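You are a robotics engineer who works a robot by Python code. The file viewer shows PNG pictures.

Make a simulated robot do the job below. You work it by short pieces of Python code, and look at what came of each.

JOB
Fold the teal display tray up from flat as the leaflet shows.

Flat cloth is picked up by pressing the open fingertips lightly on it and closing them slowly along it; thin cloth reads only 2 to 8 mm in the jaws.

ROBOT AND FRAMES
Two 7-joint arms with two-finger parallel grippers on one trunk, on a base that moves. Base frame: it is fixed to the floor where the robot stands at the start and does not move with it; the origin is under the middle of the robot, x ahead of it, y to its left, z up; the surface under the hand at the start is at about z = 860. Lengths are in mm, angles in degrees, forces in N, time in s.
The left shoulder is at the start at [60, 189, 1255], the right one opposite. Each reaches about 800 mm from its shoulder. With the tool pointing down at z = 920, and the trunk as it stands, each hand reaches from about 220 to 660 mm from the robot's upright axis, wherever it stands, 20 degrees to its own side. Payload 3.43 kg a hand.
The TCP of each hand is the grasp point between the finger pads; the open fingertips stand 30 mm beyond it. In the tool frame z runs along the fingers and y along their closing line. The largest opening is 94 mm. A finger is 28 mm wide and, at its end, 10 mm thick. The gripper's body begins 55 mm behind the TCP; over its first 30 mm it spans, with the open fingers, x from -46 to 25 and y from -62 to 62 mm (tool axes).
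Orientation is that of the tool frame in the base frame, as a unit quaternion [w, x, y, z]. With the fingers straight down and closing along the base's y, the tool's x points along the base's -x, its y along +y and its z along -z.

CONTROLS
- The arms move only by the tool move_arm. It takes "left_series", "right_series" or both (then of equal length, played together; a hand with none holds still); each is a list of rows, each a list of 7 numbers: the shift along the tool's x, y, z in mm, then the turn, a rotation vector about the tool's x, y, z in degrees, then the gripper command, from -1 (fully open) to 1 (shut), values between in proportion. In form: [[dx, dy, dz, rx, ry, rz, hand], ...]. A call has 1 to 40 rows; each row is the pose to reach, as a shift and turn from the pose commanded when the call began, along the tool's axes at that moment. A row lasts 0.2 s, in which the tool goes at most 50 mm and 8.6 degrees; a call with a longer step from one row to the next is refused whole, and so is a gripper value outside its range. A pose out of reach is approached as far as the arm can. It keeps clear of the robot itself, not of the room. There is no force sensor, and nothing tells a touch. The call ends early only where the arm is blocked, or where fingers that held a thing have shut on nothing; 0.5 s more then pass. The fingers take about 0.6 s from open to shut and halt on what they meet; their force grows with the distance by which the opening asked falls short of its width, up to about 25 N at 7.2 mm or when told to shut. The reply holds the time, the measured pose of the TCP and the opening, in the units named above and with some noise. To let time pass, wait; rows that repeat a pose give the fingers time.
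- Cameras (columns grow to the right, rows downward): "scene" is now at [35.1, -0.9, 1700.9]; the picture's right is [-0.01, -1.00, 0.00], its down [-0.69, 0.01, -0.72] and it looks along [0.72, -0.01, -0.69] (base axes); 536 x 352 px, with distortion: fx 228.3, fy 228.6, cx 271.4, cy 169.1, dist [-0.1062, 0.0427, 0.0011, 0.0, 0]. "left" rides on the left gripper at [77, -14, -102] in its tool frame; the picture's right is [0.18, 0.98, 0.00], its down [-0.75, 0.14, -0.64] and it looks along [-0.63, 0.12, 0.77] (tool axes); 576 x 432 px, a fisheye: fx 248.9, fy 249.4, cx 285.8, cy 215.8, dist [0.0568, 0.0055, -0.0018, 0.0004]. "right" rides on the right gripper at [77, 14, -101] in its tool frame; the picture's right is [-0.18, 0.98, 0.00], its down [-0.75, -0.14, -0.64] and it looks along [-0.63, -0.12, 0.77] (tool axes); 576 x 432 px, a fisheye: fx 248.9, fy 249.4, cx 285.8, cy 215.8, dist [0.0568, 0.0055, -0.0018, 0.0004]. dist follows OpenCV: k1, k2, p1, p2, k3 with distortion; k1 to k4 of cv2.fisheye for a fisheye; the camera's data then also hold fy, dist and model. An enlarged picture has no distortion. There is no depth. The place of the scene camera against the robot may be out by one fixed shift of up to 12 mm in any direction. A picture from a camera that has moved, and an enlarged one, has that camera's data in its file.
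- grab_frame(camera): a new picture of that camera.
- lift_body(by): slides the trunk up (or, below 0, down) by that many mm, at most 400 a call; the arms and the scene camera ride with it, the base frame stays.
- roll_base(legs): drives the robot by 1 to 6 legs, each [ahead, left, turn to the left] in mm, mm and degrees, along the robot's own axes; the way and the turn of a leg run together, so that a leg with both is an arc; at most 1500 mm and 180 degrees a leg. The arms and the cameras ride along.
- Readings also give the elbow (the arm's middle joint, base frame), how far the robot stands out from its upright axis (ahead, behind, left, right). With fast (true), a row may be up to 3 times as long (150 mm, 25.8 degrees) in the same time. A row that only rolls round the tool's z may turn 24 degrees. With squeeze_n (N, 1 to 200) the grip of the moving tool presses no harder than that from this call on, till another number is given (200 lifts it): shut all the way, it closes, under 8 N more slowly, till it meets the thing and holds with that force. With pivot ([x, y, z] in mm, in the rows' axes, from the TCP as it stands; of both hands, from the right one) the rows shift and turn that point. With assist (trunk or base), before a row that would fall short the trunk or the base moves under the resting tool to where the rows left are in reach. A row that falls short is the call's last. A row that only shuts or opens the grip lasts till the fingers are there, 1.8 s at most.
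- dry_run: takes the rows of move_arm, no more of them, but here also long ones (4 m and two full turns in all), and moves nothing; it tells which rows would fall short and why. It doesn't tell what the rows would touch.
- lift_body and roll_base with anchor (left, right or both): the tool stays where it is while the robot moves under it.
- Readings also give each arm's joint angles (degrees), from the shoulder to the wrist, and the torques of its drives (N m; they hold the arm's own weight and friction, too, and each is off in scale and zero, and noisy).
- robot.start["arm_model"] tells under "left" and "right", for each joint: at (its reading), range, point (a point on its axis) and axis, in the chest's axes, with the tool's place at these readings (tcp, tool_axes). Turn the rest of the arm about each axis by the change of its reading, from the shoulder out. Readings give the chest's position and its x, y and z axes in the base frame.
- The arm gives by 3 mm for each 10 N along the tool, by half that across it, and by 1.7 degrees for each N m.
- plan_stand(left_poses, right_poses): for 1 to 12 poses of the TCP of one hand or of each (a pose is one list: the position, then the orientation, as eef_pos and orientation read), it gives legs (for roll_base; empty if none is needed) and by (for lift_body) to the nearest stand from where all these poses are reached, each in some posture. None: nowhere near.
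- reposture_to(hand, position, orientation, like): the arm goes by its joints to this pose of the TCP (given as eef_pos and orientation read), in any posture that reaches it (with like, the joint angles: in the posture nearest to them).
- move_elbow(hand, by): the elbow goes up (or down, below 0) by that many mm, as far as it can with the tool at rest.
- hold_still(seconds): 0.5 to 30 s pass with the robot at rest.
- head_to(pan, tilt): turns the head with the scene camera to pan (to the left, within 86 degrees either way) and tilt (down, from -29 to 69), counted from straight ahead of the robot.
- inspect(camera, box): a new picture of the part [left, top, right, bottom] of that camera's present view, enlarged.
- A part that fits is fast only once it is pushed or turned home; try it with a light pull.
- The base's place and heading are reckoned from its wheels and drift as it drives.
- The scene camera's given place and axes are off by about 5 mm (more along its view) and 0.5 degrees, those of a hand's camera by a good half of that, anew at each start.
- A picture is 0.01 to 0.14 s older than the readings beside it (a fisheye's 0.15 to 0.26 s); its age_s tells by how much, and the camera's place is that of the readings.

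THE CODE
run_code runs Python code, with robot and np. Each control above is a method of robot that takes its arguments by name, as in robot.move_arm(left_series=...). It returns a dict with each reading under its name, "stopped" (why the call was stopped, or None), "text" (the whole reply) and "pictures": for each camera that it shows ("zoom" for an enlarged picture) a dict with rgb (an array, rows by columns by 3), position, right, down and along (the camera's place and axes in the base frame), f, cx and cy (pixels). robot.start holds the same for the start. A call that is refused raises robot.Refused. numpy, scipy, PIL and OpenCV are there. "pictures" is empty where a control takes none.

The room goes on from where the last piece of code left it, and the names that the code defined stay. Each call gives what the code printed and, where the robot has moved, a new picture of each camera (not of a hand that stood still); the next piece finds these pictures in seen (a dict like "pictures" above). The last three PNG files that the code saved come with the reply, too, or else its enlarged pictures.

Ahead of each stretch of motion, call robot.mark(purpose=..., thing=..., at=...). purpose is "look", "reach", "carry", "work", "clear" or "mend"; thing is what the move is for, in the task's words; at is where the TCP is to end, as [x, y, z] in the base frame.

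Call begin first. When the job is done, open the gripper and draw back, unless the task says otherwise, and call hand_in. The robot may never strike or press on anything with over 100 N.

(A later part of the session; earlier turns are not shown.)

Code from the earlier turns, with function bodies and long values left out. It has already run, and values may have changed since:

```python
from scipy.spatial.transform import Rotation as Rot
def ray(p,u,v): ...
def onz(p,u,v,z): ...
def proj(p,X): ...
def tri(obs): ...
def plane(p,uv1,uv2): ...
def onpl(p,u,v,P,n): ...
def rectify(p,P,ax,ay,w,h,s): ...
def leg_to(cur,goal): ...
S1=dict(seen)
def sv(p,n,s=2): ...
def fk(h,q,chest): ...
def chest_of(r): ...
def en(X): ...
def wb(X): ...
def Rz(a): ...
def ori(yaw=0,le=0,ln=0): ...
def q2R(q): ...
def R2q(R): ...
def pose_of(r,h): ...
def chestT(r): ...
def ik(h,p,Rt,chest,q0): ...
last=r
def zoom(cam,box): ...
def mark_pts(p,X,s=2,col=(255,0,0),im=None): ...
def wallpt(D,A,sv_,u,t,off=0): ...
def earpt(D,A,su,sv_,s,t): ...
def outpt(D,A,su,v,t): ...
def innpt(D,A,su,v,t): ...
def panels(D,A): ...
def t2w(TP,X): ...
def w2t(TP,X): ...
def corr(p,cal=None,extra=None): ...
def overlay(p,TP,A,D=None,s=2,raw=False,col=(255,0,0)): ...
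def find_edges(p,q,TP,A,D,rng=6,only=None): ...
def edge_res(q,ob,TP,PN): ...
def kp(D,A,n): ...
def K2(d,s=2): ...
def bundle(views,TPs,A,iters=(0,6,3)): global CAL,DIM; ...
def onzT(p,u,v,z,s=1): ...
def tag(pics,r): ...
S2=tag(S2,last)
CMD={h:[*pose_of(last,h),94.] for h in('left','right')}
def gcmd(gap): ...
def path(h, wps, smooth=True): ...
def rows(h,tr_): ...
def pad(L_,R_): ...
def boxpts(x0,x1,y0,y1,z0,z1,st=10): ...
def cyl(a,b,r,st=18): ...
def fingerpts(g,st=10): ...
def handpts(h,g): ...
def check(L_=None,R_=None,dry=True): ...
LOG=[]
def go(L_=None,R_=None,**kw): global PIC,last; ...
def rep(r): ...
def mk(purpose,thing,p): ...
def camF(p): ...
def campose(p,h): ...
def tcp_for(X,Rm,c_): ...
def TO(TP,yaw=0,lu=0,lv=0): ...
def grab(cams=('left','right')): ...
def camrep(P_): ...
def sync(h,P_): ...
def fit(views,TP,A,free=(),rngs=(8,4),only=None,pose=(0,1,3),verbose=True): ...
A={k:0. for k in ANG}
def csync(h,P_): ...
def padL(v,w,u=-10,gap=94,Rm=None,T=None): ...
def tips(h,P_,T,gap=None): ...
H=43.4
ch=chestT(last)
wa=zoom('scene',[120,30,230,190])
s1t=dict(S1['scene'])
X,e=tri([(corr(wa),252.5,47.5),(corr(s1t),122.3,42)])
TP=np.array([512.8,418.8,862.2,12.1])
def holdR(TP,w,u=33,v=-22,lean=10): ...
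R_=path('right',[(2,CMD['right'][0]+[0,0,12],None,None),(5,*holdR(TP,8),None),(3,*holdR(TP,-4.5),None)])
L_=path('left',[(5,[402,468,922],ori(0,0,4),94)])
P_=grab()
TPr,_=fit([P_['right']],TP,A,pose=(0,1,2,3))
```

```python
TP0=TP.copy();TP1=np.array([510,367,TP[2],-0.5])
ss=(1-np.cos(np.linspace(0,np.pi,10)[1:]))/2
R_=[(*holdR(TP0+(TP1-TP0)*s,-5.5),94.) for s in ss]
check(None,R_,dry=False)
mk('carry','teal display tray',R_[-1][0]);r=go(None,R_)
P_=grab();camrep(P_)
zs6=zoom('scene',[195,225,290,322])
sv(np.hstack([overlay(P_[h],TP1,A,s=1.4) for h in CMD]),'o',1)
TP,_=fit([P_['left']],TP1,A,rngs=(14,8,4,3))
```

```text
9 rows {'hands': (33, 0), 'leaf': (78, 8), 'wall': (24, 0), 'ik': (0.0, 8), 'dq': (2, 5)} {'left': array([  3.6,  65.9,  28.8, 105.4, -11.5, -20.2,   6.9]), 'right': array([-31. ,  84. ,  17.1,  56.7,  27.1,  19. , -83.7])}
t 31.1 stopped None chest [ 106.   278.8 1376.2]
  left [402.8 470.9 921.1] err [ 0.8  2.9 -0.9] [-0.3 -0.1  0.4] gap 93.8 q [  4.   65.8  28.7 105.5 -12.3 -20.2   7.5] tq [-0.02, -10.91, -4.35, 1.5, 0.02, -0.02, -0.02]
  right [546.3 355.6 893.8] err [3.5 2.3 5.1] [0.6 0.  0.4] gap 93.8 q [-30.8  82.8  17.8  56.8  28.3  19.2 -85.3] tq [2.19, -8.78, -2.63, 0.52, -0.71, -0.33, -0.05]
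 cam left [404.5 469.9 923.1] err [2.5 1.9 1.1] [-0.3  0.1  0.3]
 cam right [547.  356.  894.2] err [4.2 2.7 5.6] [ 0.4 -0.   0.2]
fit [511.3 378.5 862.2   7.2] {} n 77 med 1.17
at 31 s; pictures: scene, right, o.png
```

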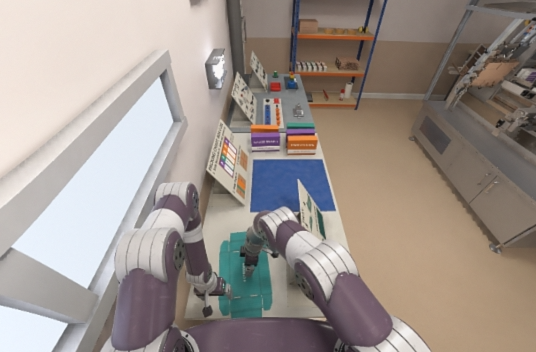

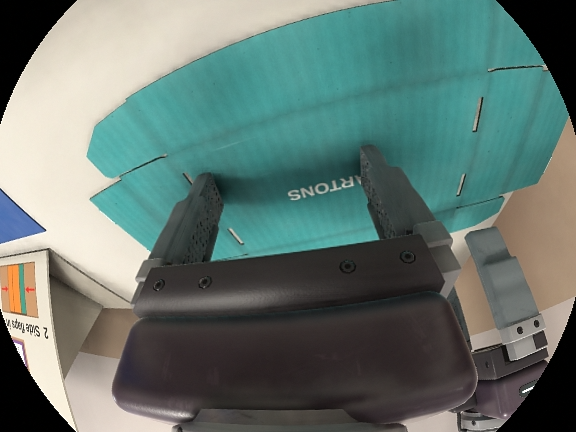

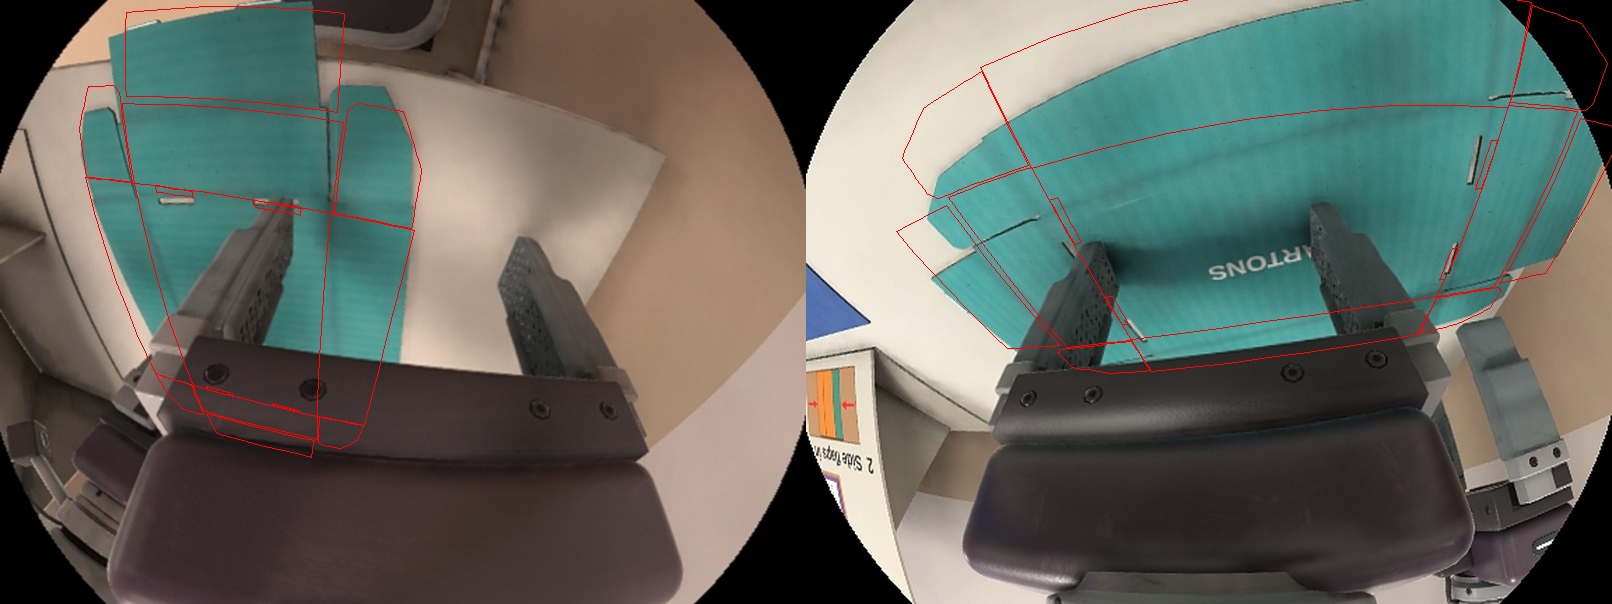

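```python
def base_move(legs,**kw):
    global last
    b0=last['robot x, y, heading'];r=robot.roll_base(legs=legs,**kw);b1=r['robot x, y, heading'];last=r;LOG.append(r)
    c0=en([b0[0],b0[1],0]);c1=en([b1[0],b1[1],0]);dR=Rz(b1[2]-b0[2])
    for h in CMD:
        if kw.get('anchor') not in(h,'both'): CMD[h][0]=c1+dR@(CMD[h][0]-c0);CMD[h][1]=dR@CMD[h][1]
    print('base',c1,b1[2]);rep(r);return c1-c0
mk('carry','teal display tray',CMD['right'][0]-[103,0,0])
dlt=base_move([[-103,0,0]])
P_=grab();camrep(P_)
TP1=TP+np.r_[dlt,0]
zs6=zoom('scene',[195,225,290,322])
TP,_=fit([P_['left']],TP1,A,rngs=(14,8,4,3),pose=(0,1,2,3))
sv(np.hstack([overlay(P_[h],TP,A,s=1.4) for h in CMD]),'o',1);overlay(zs6,TP,A).save('os.png')
```

```text
base [ 62.8 276.7   0. ] -38.6
t 33.1 stopped stopped in leg 1: the robot was blocked; the commanded pose is now the measured one chest [  66.3  277.7 1374.6]
  left [363.4 469.5 922.7] err [ 3.1 -0.2  0.7] [-0.3 -0.1  0.4] gap 93.8 q [  4.1  65.7  28.8 105.7 -12.2 -20.4   7.4] tq [-0.1, -10.37, -4.52, 0.87, -0.11, 0.06, 0.03]
  right [511.3 354.  896.2] err [10.1 -0.9  7.5] [ 0.4 -0.4  0.4] gap 94.0 q [-30.5  82.8  17.3  56.7  27.   19.5 -84.6] tq [0.38, -16.4, -8.62, -3.15, -0.01, 0.09, 0.08]
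 cam left [363.6 468.6 923.7] err [ 3.4 -1.1  1.7] [-0.2  0.1  0.2]
 cam right [512.2 353.1 895.8] err [11.1 -1.8  7.1] [ 0.3 -0.4  0.5]
fit [470.6 373.  860.2   7.2] {} n 38 med 0.64
at 33 s; pictures: scene, right, left, o.png, os.png
```

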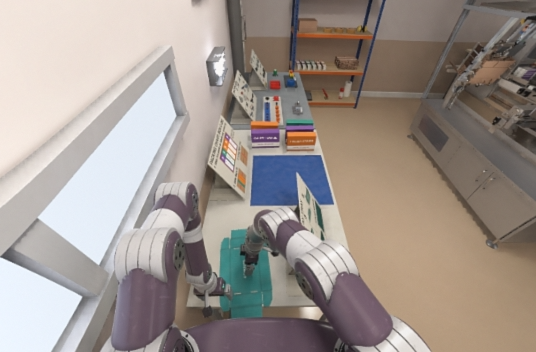

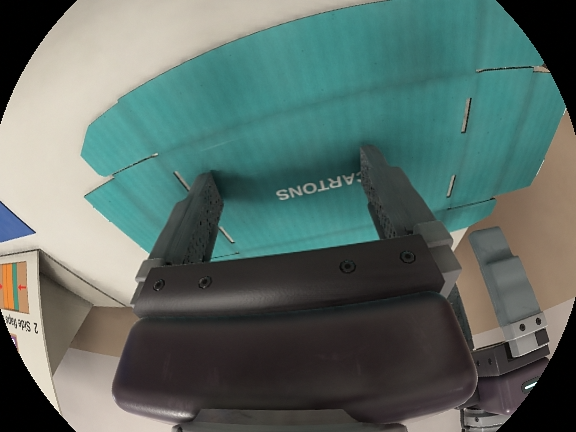

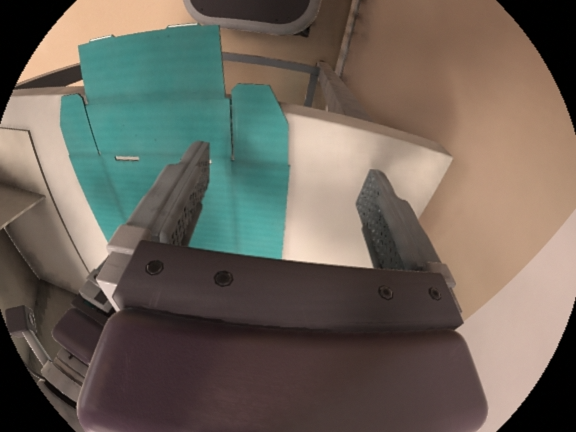

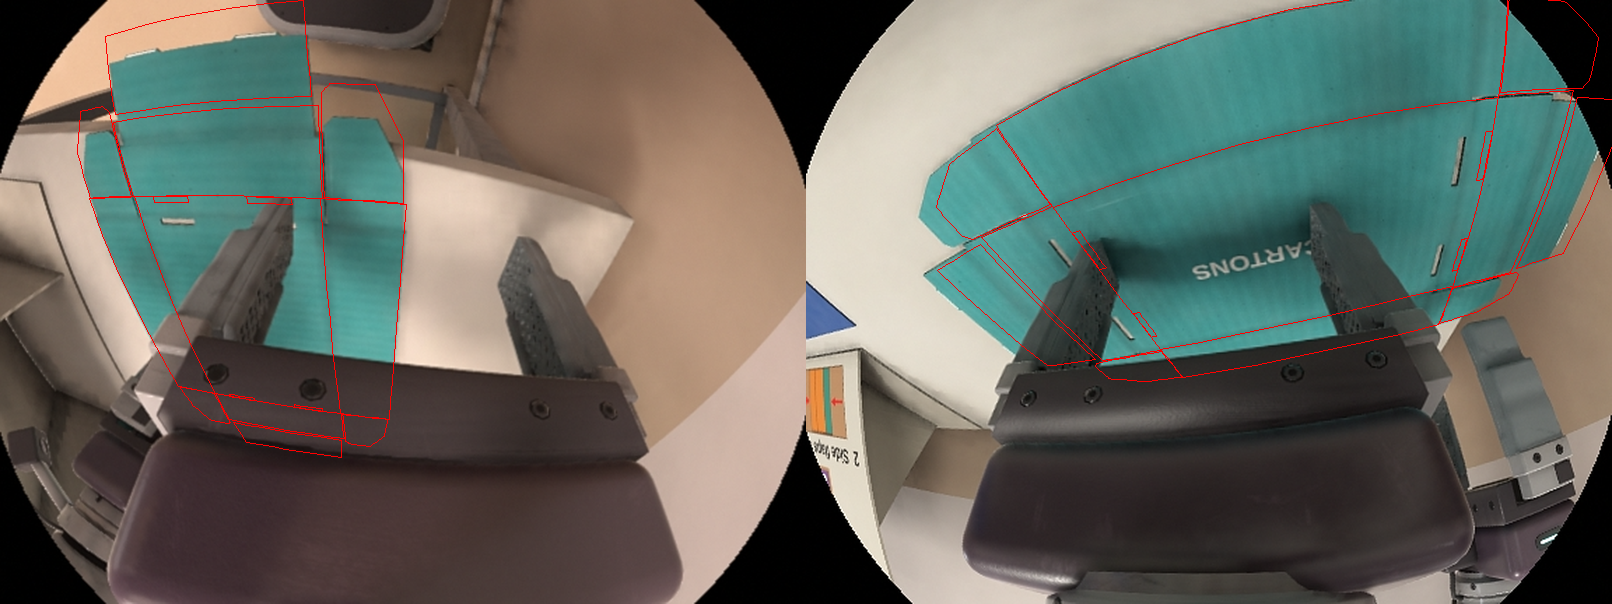

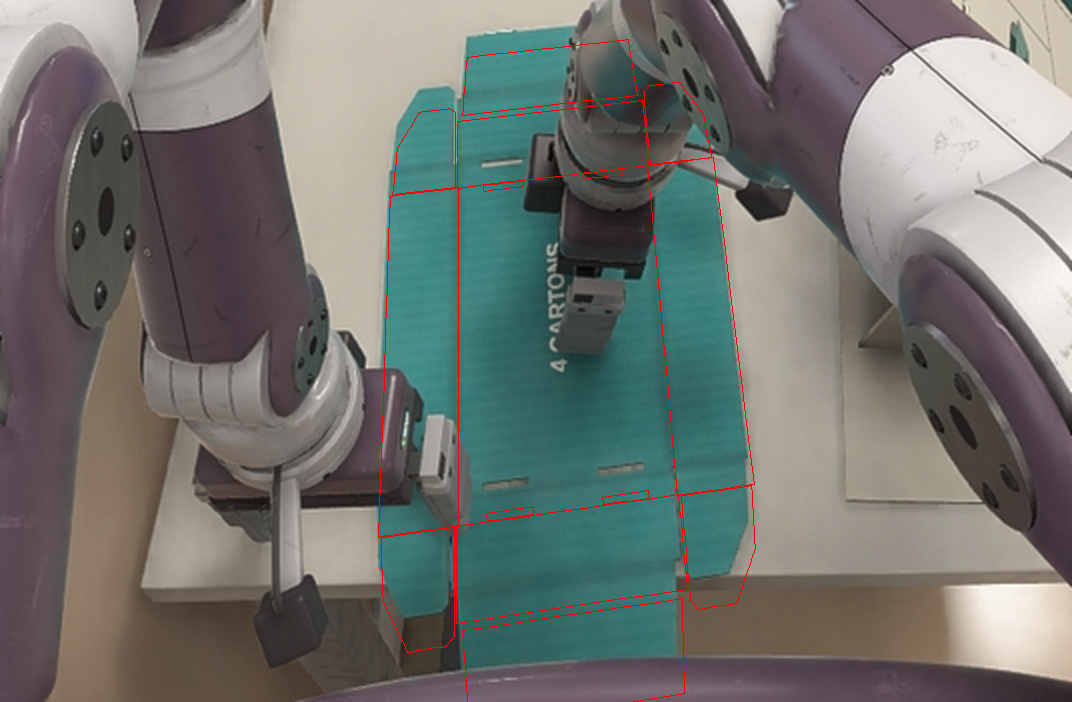

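```python
print(last['text'][:300])
for h in CMD: sync(h,P_)
TP,_=fit([P_['left'],P_['right']],[485,377,861,7.2],A,rngs=(10,6,3),pose=(0,1,2,3))
fit([zs6],TP,A)
print([onzT(P_['left'],*uv,TP[2]-1.5) for uv in[(452,159),(292,113),(25,93)]])
sv(zoom('left',[60,0,520,60]),'back',1.6)
```

```text
time_s: 33.1
left_eef_pos: [577.2, 139.2, 922.7]
left_orientation: [-0.012, 0.328, 0.944, -0.036]
left_finger_gap: 93.8
left_joint angles: [4.1, 65.7, 28.8, 105.7, -12.2, -20.4, 7.4]
left_joint torques: [-0.1, -10.37, -4.52, 0.87, -0.11, 0.06, 0.03]
left_elbow: [633.7, 117.9, 1394.4]
right_eef_pos: 
fit [484.9 374.7 861.    6.8] {} n 142 med 0.45
fit [486.  376.6 861.    6.9] {} n 82 med 0.36
[array([336.9, 585.8, 859.5]), array([336.8, 460.9, 859.5]), array([339.5, 214.7, 859.5])]
at 33 s; pictures: back.png
```

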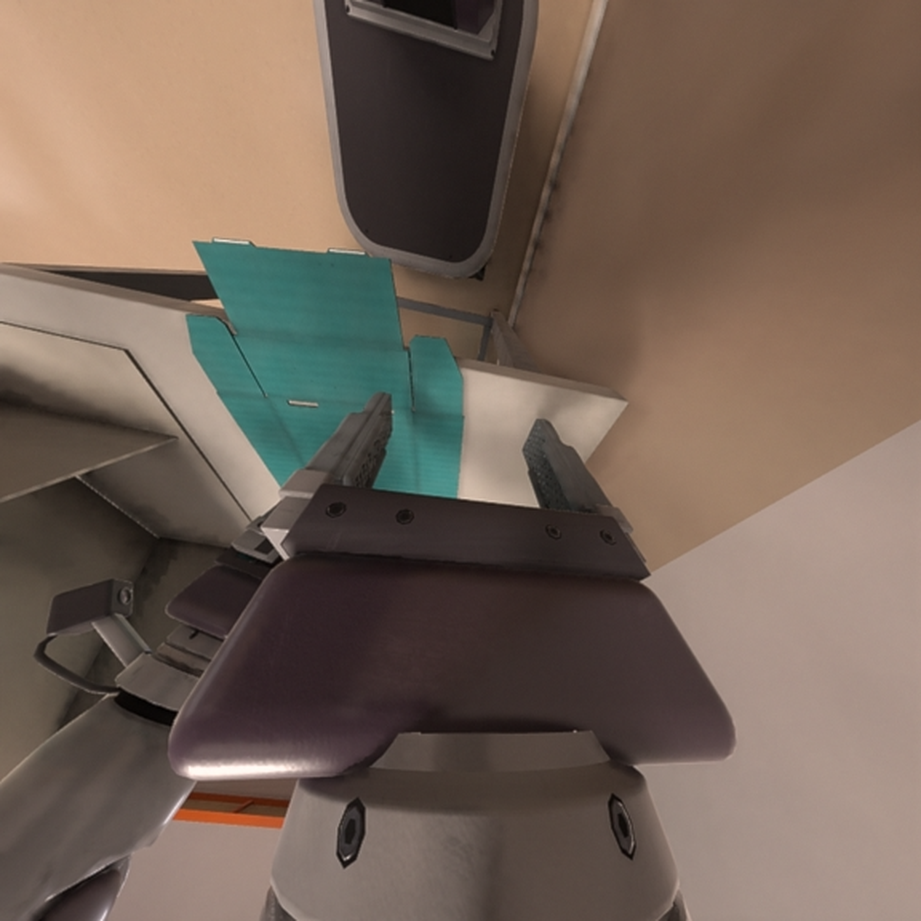

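```python
TP=np.array([485.2,375.3,862.2,6.8])
def dragpath(h,T0,T1,dz,n):
    p,Rm,g=CMD[h];pl=w2t(T0,p);Rl_=Rz(T0[3]).T@Rm
    ss=(1-np.cos(np.linspace(0,np.pi,n+1)))/2
    return [(t2w(T0+(T1-T0)*s,pl)+[0,0,dz],Rz((T0+(T1-T0)*s)[3])@Rl_,g) for s in ss]
TP1=np.array([406,372,862.2,2.])
R_=dragpath('right',TP,TP1,-6.5,9);R_=[R_[0]]+R_
def wallpose(T,s,u,v,w,lean,gap,up=0):
    # outer finger's pad point, 'up' mm above its tip, at tray point (u, s*v, w)
    Rm=TO(T,0,0,s*lean);return tcp_for(t2w(T,[u,s*v,w]),Rm,[0,s*gap/2,30-up]),Rm,gap
def wallfold(T,s,u):
    o=[]
    for th,lean,gap,up,dv in[(0,18,94,18,0),(6,18,94,17,-.5),(14,18,94,15,-1),(24,18,94,14,-1),(35,18,90,14,-1),(47,17,82,14,-1),(59,16,72,15,0),(71,14,60,16,0),(83,12,48,17,1)]:
        t=np.radians(th);o.append(wallpose(T,s,u,61+H*np.cos(t)+1.5*np.sin(t)+dv,H*np.sin(t)-1.5*np.cos(t),lean,gap,up))
    return o
Tt=np.array([410,373,862.2,5.])
save={h:list(CMD[h]) for h in CMD}
L_=path('left',[(11,*wallpose(Tt,1,-100,112,22,14,94))])
check(L_,R_)
CMD['right']=list(R_[-1]);CMD['left']=list(L_[-1])
check([wallpose(Tt,1,-100,109,-1.5,18,94,18)]+wallfold(Tt,1,-100)+[wallpose(Tt,1,-100,42,22,10,34)],None,dry=False)
CMD.update(save)
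```

```text
11 rows {'hands': (21, 9), 'leaf': (60, 6), 'wall': (9, 10), 'ik': (0.0, 10), 'dq': (6, 7)} {'left': array([  6.4,  67.9,  33.6, 111.7, -24.7, -35.3,  18.8]), 'right': array([ -36.3,   66.4,   45.6,   55. ,   52.6,    9.5, -100.4])}
every row is in reach
11 rows {'hands': (6, 10), 'leaf': (68, 0), 'wall': (-4, 0), 'ik': (0.0, 10), 'dq': (32, 0)} {'left': array([-11.7,  69.4,  31.6, 111. , -16.4, -35.9,  30.1]), 'right': array([-36.3,  65. ,  49.5,  51.3,  47. ,  10.3, -94.8])}
at 33 s; pictures: scene
```

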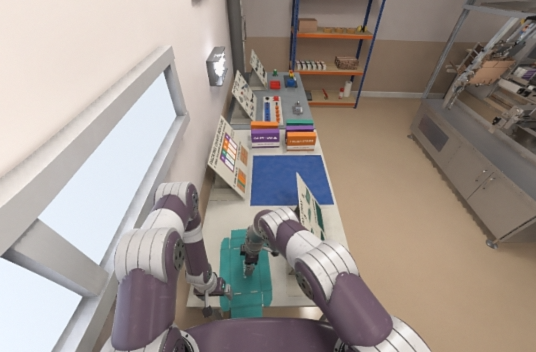

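```python
def handpts(h,g):
    cy=-14 if h=='left' else 14
    return np.concatenate([fingerpts(g),boxpts(-46,25,-62,62,-110,-55),boxpts(-20,20,-g/2-22,g/2+22,-75,-45),boxpts(62,105,cy-20,cy+20,-130,-88),boxpts(40,80,cy-12,cy+12,-140,-115),boxpts(-72,-40,-28,28,-175,-110),cyl(np.array([0,0,-115.]),np.array([0,0,-205.]),48)])
c0=w2t(TP,CMD['right'][0]+CMD['right'][1]@[14,0,30]);print(c0)
def hp(T,w,lean): 
    Rm=Rz(T[3]-6.8)@ori(90,0,-lean);return tcp_for(t2w(T,[c0[0],c0[1],w]),Rm,[14,0,30]),Rm,94.
TP1=np.array([404,359,862.2,2.5])
ss=(1-np.cos(np.linspace(0,np.pi,11)))/2
R_=[hp(TP,-3,10)]+[hp(TP+(TP1-TP)*s,-5.5,10+7*s) for s in ss]
Tt=np.array([410,360,862.2,5.])
L_=path('left',[(12,*wallpose(Tt,1,-100,112,24,13,94))])
check(L_,R_,dry=False)
mk('carry','teal display tray',R_[-1][0]);r=go(L_,R_)
P_=grab();camrep(P_)
zs6=zoom('scene',[195,225,290,322])
TP,_=fit([P_['left'],P_['right']],Tt,A,rngs=(16,10,6,3),pose=(0,1,3))
sv(np.hstack([overlay(P_[h],TP,A,s=1.4) for h in CMD]),'o',1);overlay(zs6,TP,A).save('os.png')
```

```text
[ 23.2 -33.2   1.7]
12 rows {'hands': (31, 9), 'leaf': (38, 11), 'wall': (23, 0), 'ik': (0.0, 11), 'dq': (9, 7)} {'left': array([  0.8,  67.4,  33.8, 112.1, -22.2, -36.3,  22.2]), 'right': array([ -31.2,   58.7,   66.8,   39.1,   69.5,   14.7, -121.8])}
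t 35.8 stopped None chest [  66.2  277.4 1374.7]
  left [306.8 424.6 924.8] err [ 2.7  0.7 -1.2] [-0.   0.1 -0. ] gap 93.8 q [  1.   67.3  34.1 111.5 -22.4 -35.9  22.3] tq [0.43, -9.26, -2.86, 2.13, -0.2, -0.24, 0.0]
  right [433.9 333.6 893.8] err [4.9 2.2 4.3] [ 0.2 -0.4 -0.1] gap 93.3 q [ -31.3   58.5   64.4   41.9   71.7   14.5 -124. ] tq [-0.69, -6.0, -0.73, 1.77, -0.36, 0.46, 0.07]
 cam left [305.3 424.5 926.4] err [1.3 0.5 0.4] [ 0.   0.2 -0.1]
 cam right [434.4 333.9 894.1] err [5.4 2.5 4.6] [ 0.1 -0.2 -0.1]
fit [423.7 363.6 862.2   5.5] {} n 99 med 1.23
at 36 s; pictures: scene, right, left, o.png, os.png
```

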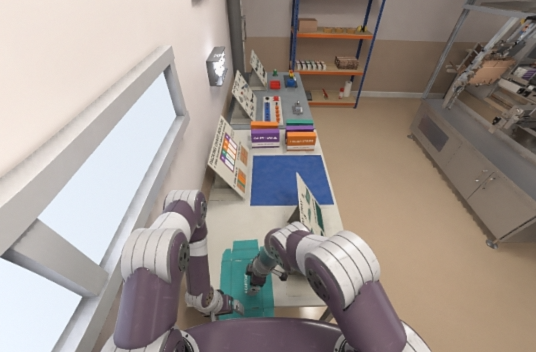

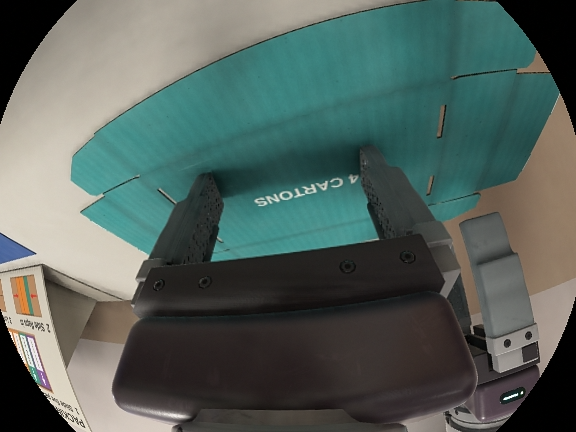

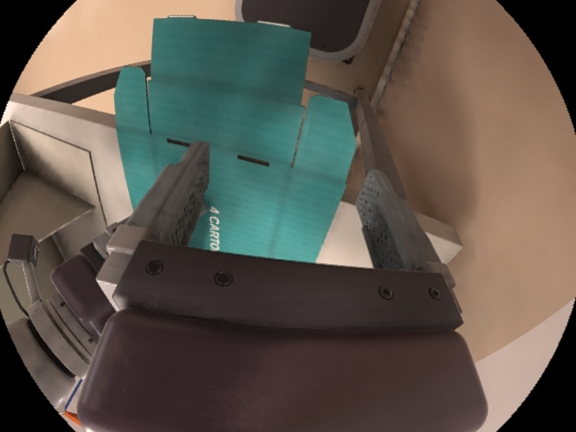

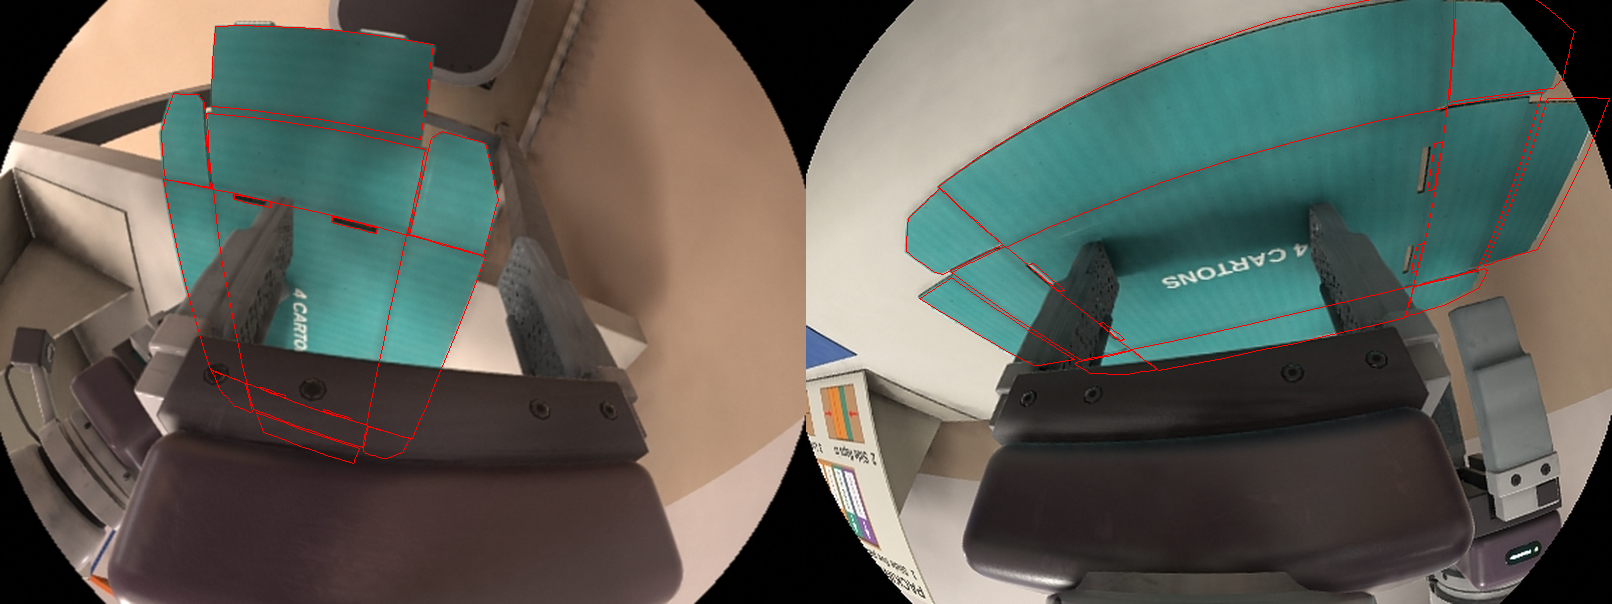

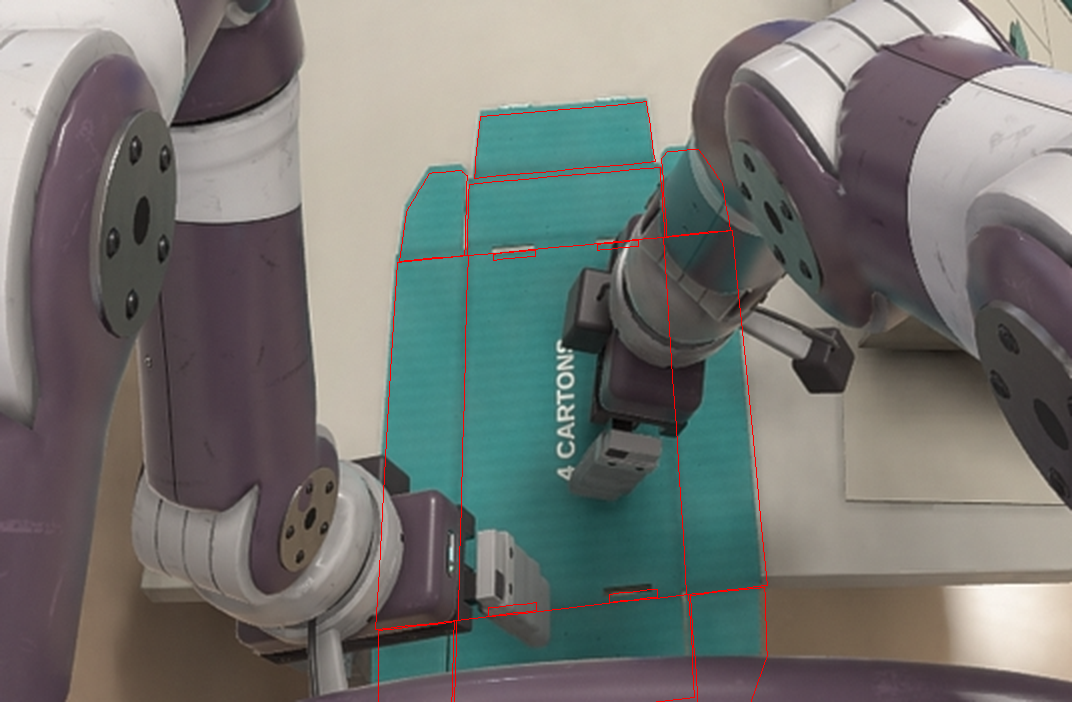

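```python
TPl,_=fit([P_['left']],TP,A,free=('oN',),rngs=(4,3),pose=(0,1,2,3))
TPl=TP.copy()
u0=-105
L_=path('left',[(4,*wallpose(TPl,1,u0,109,-1.5,18,94,18))])+wallfold(TPl,1,u0)[:6]
R_=path('right',[(2,CMD['right'][0]-[0,0,1.5],None,None)])
check(L_+wallfold(TPl,1,u0)[6:]+[wallpose(TPl,1,u0,44,22,14,34)],R_,dry=False)
mk('work','left long wall of the tray',L_[-1][0]);r=go(L_,R_)
P_=grab();camrep(P_)
A['wL']=47
T_,A_=fit([P_['left'],P_['right']],TP,A,free=('wL','eNL'),rngs=(10,6,3),pose=(0,1,3))
sv(np.hstack([overlay(P_[h],T_,A_,s=1.4) for h in CMD]),'o',1)
```

```text
fit [423.2 362.5 863.6   5. ] {'oN': -0.5} n 65 med 0.44
14 rows {'hands': (2, 13), 'leaf': (38, 0), 'wall': (15, 3), 'ik': (0.0, 13), 'dq': (4, 13)} {'left': array([ -9. ,  69.3,  31.8, 109.6, -23.1, -36.5,  33.7]), 'right': array([ -31.2,   59.6,   64.8,   40.8,   72. ,   14.5, -124.5])}
t 38.3 stopped None chest [  64.4  277.9 1375.2]
  left [313.3 409.8 918.5] err [-0.4  0.3 -1.7] [ 0.   0.1 -0.1] gap 82.2 q [  0.8  69.4  32.9 109.5 -29.  -36.6  28.5] tq [0.11, -10.66, -3.48, 2.2, -0.48, -0.63, -0.04]
  right [433.1 333.3 893.8] err [4.2 1.9 5.8] [-0.1 -0.   0.4] gap 93.3 q [ -31.2   59.    63.3   42.7   70.8   14.6 -123.7] tq [-0.41, -7.41, -2.26, 0.04, 0.04, -0.04, 0.25]
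 cam left [313.4 409.5 919.7] err [-0.3  0.  -0.5] [ 0.2  0.1 -0.1]
 cam right [433.8 332.5 893.1] err [4.9 1.1 5.1] [-0.2 -0.   0.5]
fit [426.1 363.4 862.2   5.5] {'wL': 49.4, 'eNL': 0.1} n 102 med 0.84
at 38 s; pictures: scene, left, o.png
```

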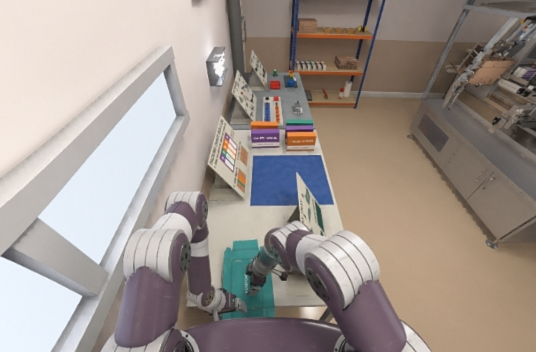

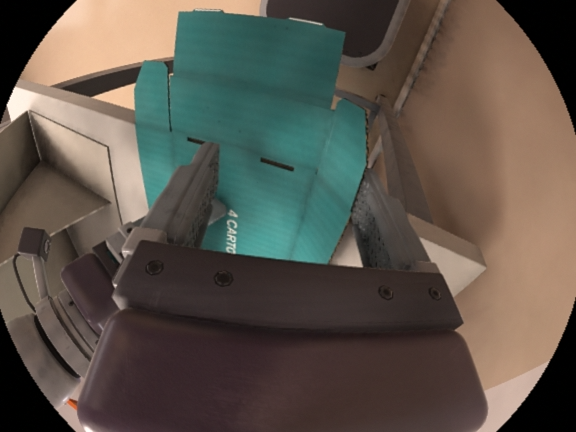

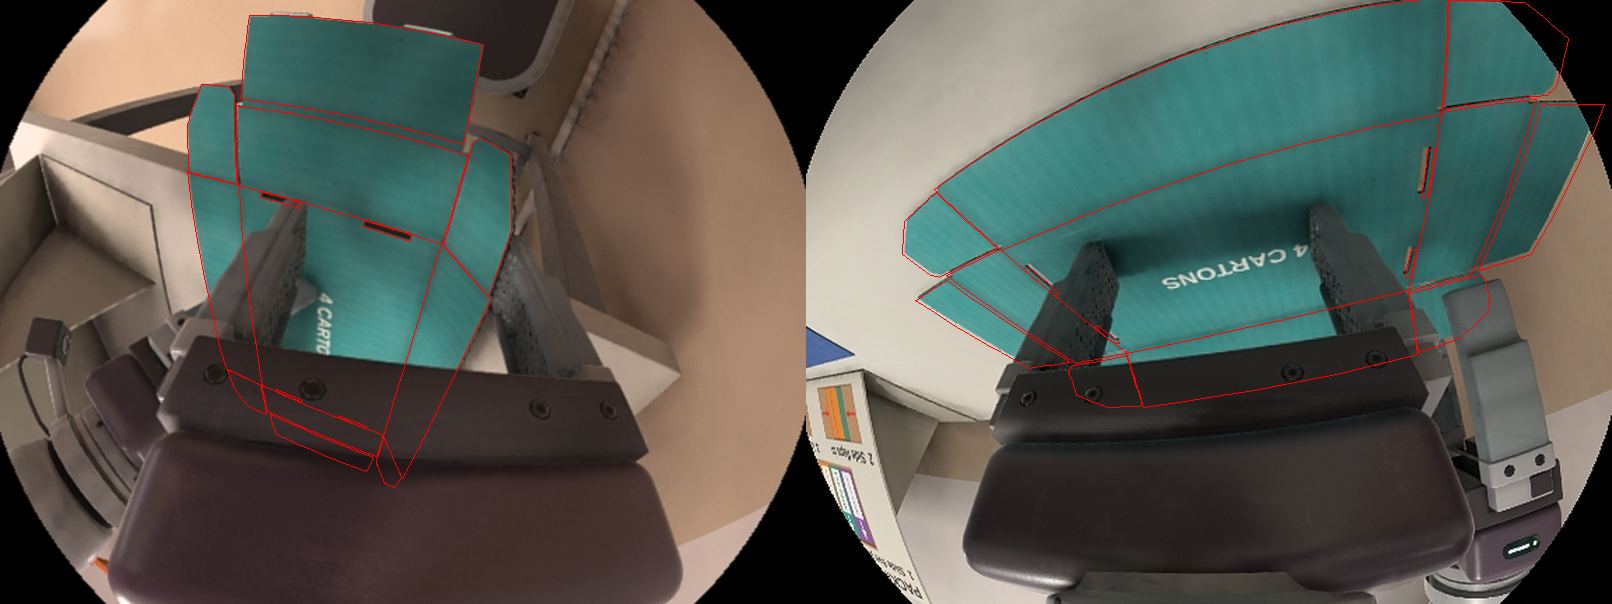

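```python
def wallpose(T,s,u,v,w,lean,gap,up=0,lu=0):
    Rm=Rz(T[3])@Rot.from_euler('x',-s*lean,degrees=True).as_matrix()@ori(0,lu,0);return tcp_for(t2w(T,[u,s*v,w]),Rm,[0,s*gap/2,30-up]),Rm,gap
TP=T_.copy();TPl=TP-[1,0,0,0]
def edgevw(th): t=np.radians(th);return 61+H*np.cos(t)+1.5*np.sin(t),H*np.sin(t)-1.5*np.cos(t)
L_=[wallpose(TPl,1,-105,*edgevw(60),17,70,15,-2),wallpose(TPl,1,-104,*edgevw(73),18,56,17,-4),wallpose(TPl,1,-103,63.5,24,19,42,0,-6),wallpose(TPl,1,-103,57,24,20,32,0,-7),wallpose(TPl,1,-103,51,24,20,28,0,-7),wallpose(TPl,1,-103,48,24,20,28,0,-7)]
check(L_,None,dry=False)
r=go(L_)
P_=grab();A['wL']=118
zs7=zoom('scene',[195,235,290,330])
T_,A_=fit([P_['left'],zs7],TP,A,free=('wL','eNL'),rngs=(10,6,3),pose=(0,1,3))
sv(np.hstack([overlay(P_[h],T_,A_,s=1.4) for h in CMD]),'o',1);overlay(zs7,T_,A_).save('os.png')
```

```text
6 rows {'hands': (18, 5), 'leaf': (38, 0), 'wall': (35, 3), 'ik': (0.0, 5), 'dq': (3, 2)} {'left': array([ -1. ,  70.3,  36.6, 108.9, -25.6, -48.4,  26.7]), 'right': array([ -31. ,   60.1,   64.2,   41. ,   71.7,   14.5, -124.4])}
t 39.7 stopped None chest [  64.1  277.9 1375.2]
  left [316.2 399.8 918.2] err [ 1.6  1.8 -0.8] [ 0.1 -0.1  0.1] gap 28.7 q [ -0.3  70.1  37.  108.9 -25.6 -48.5  26.1] tq [-0.57, -10.64, -3.77, 1.47, -0.83, -1.24, 0.03]
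  right [433.1 333.1 893.8] err [4.2 1.7 5.8] [-0.2 -0.2  0.4] gap 93.3 q [ -31.1   59.    63.2   42.8   70.7   14.5 -123.6] tq [-0.84, -7.21, -1.71, 0.1, 0.14, 0.17, 0.21]
fit [427.3 364.1 862.2   6. ] {'wL': 113.8, 'eNL': 6.0} n 80 med 0.69
at 40 s; pictures: scene, left, o.png, os.png
```

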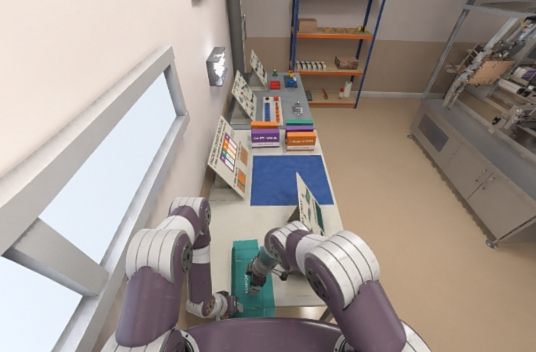

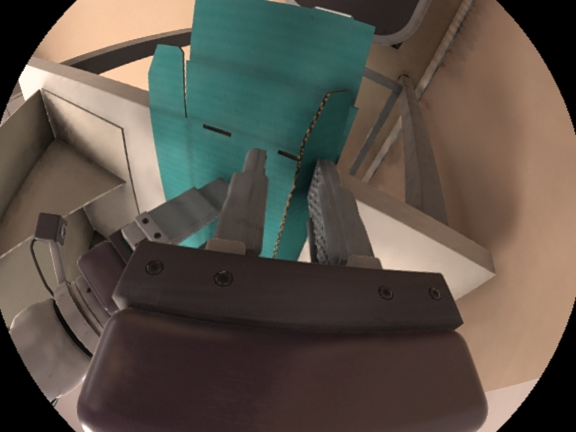

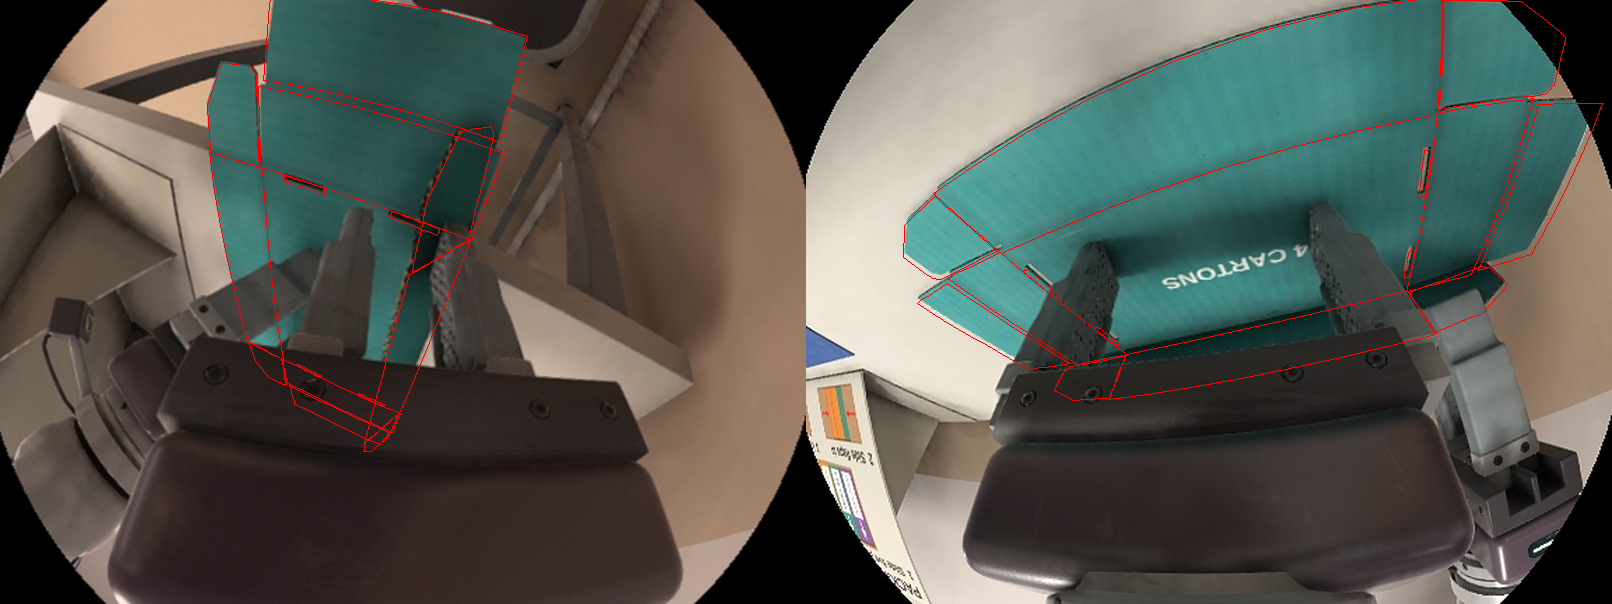

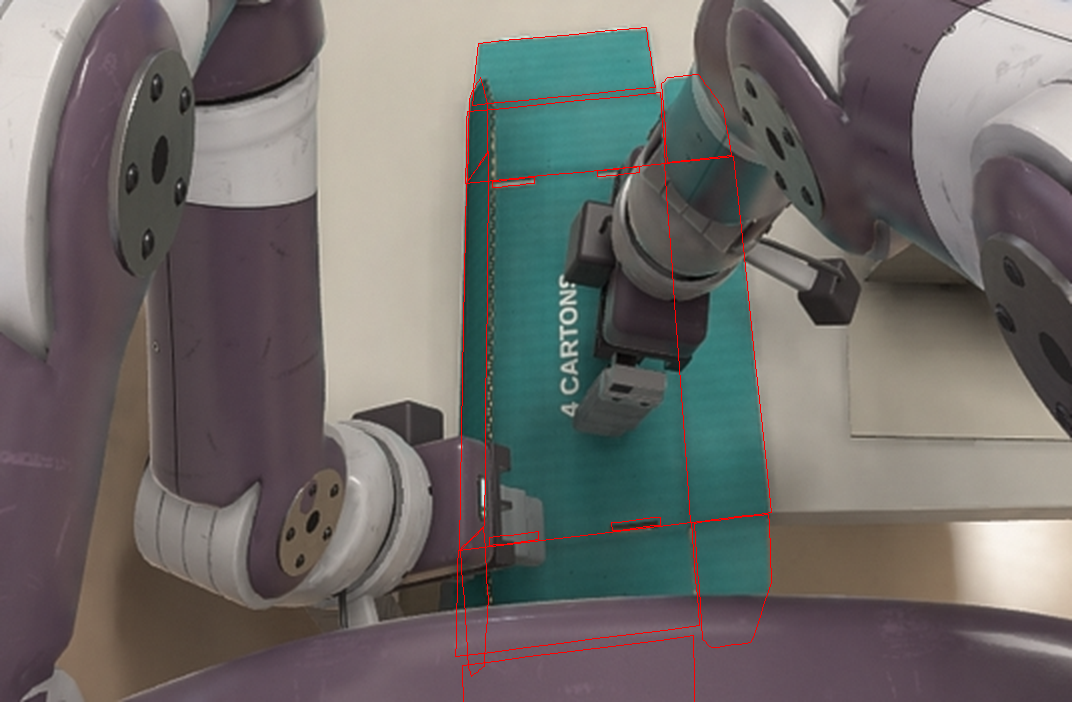

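```python
r=go(path('left',[(2,CMD['left'][0]+[0,0,4],None,84)]))
P_=grab();A['wL']=85;A['eNL']=0
zs7=zoom('scene',[195,235,290,330])
T_,A_=fit([P_['left'],zs7],TP,A,free=('wL','eNL'),rngs=(14,8,4,3),pose=(0,1,3))
sv(np.hstack([overlay(P_[h],T_,A_,s=1.4) for h in CMD]),'o',1);overlay(zs7,T_,A_).save('os.png')
```

```text
t 40.6 stopped None chest [  64.4  277.6 1375.3]
  left [316.3 397.8 921.9] err [ 1.8 -0.1 -1.1] [ 0.1 -0.1  0.1] gap 83.7 q [ -0.9  69.4  37.  109.6 -25.4 -48.5  26.5] tq [0.21, -9.46, -3.27, 2.47, -0.36, -0.48, -0.02]
  right [433.1 333.1 893.8] err [4.2 1.7 5.8] [-0.  -0.2  0.4] gap 93.3 q [ -31.2   59.    63.4   42.7   70.8   14.6 -123.7] tq [-0.38, -6.64, -2.39, -0.01, 0.09, -0.05, 0.28]
fit [425.3 364.7 862.2   5.6] {'wL': 67.3, 'eNL': 2.7} n 94 med 0.41
at 41 s; pictures: scene, left, o.png, os.png
```

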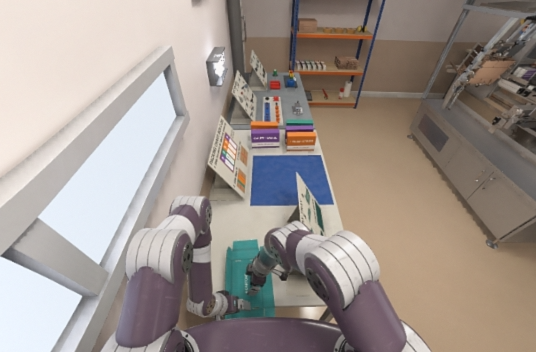

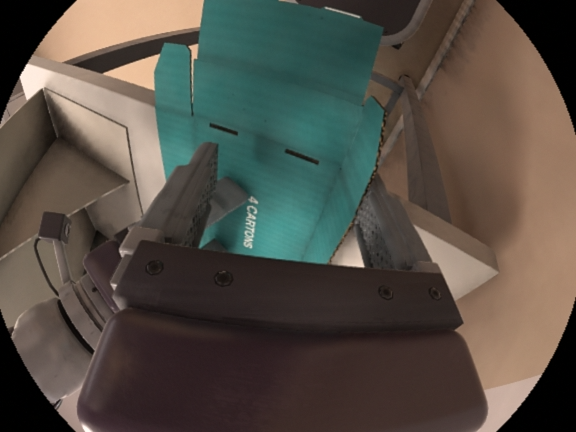

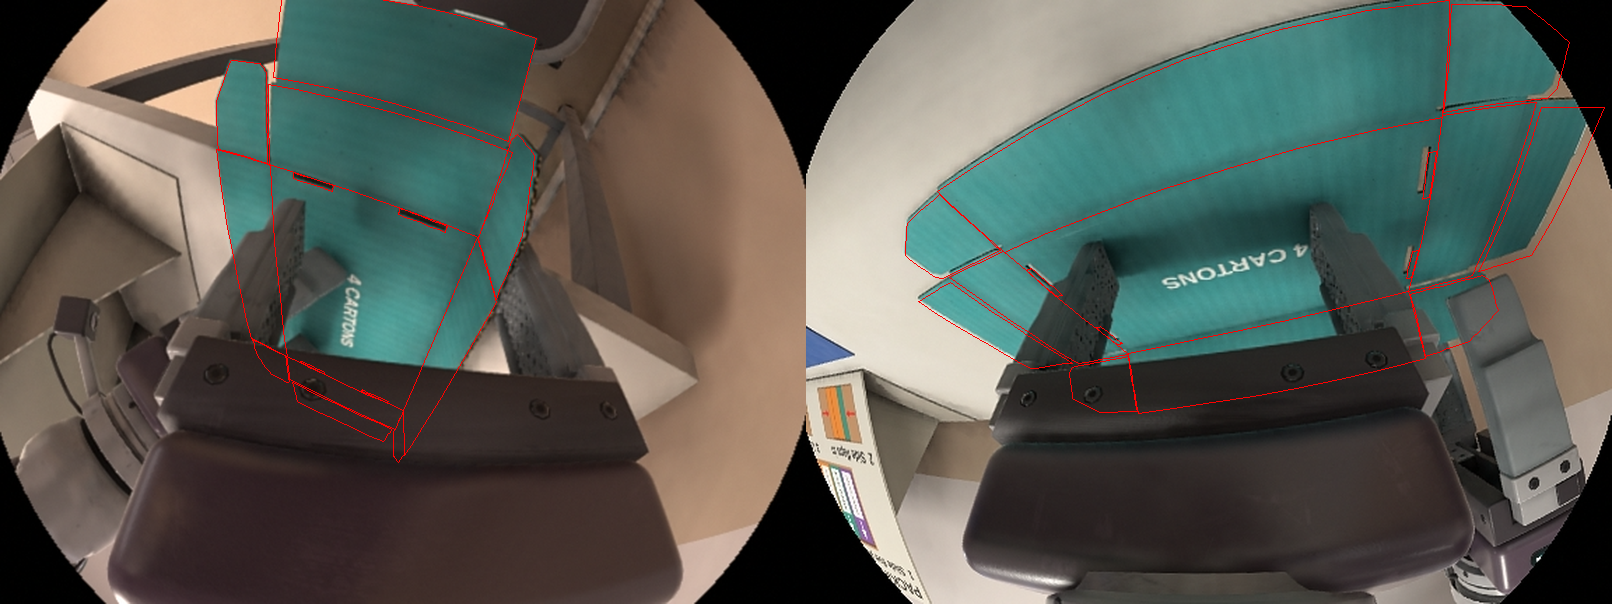

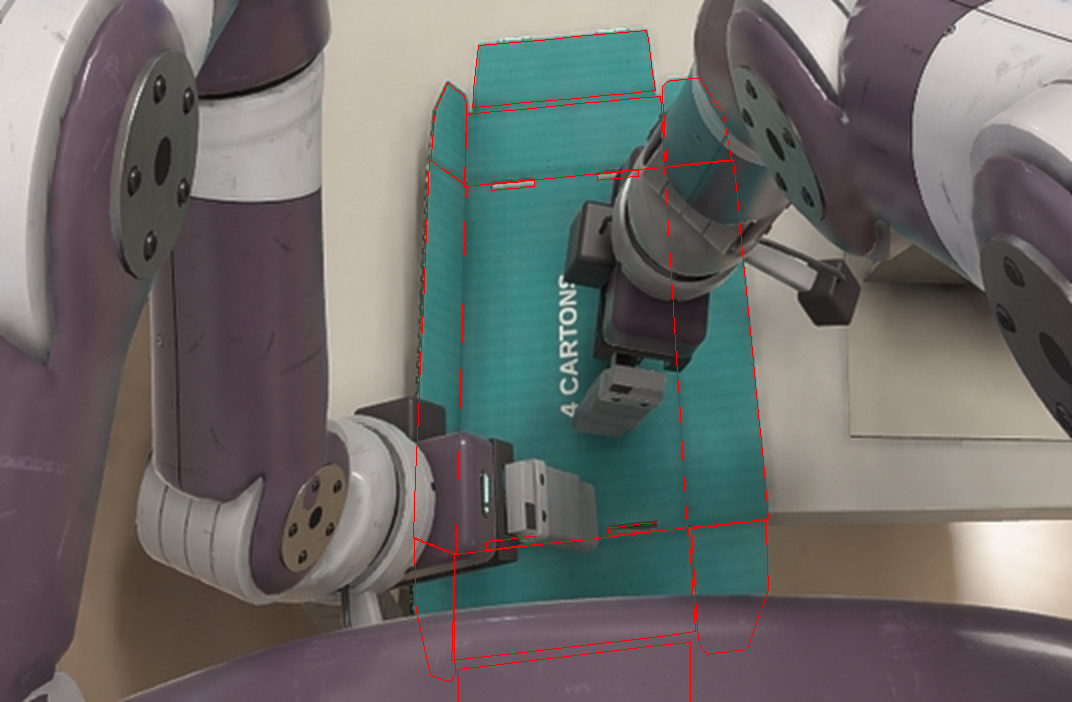

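```python
sv(zoom('left',[320,160,430,270]),'tip',1.6);print(tips('left',P_,T_))
```

```text
[[-116.4   72.4   17.5]
 [ -88.6   73.5   20.7]
 [-116.5   -6.4   45.8]
 [ -88.7   -5.3   49. ]]
at 41 s; pictures: tip.png
```

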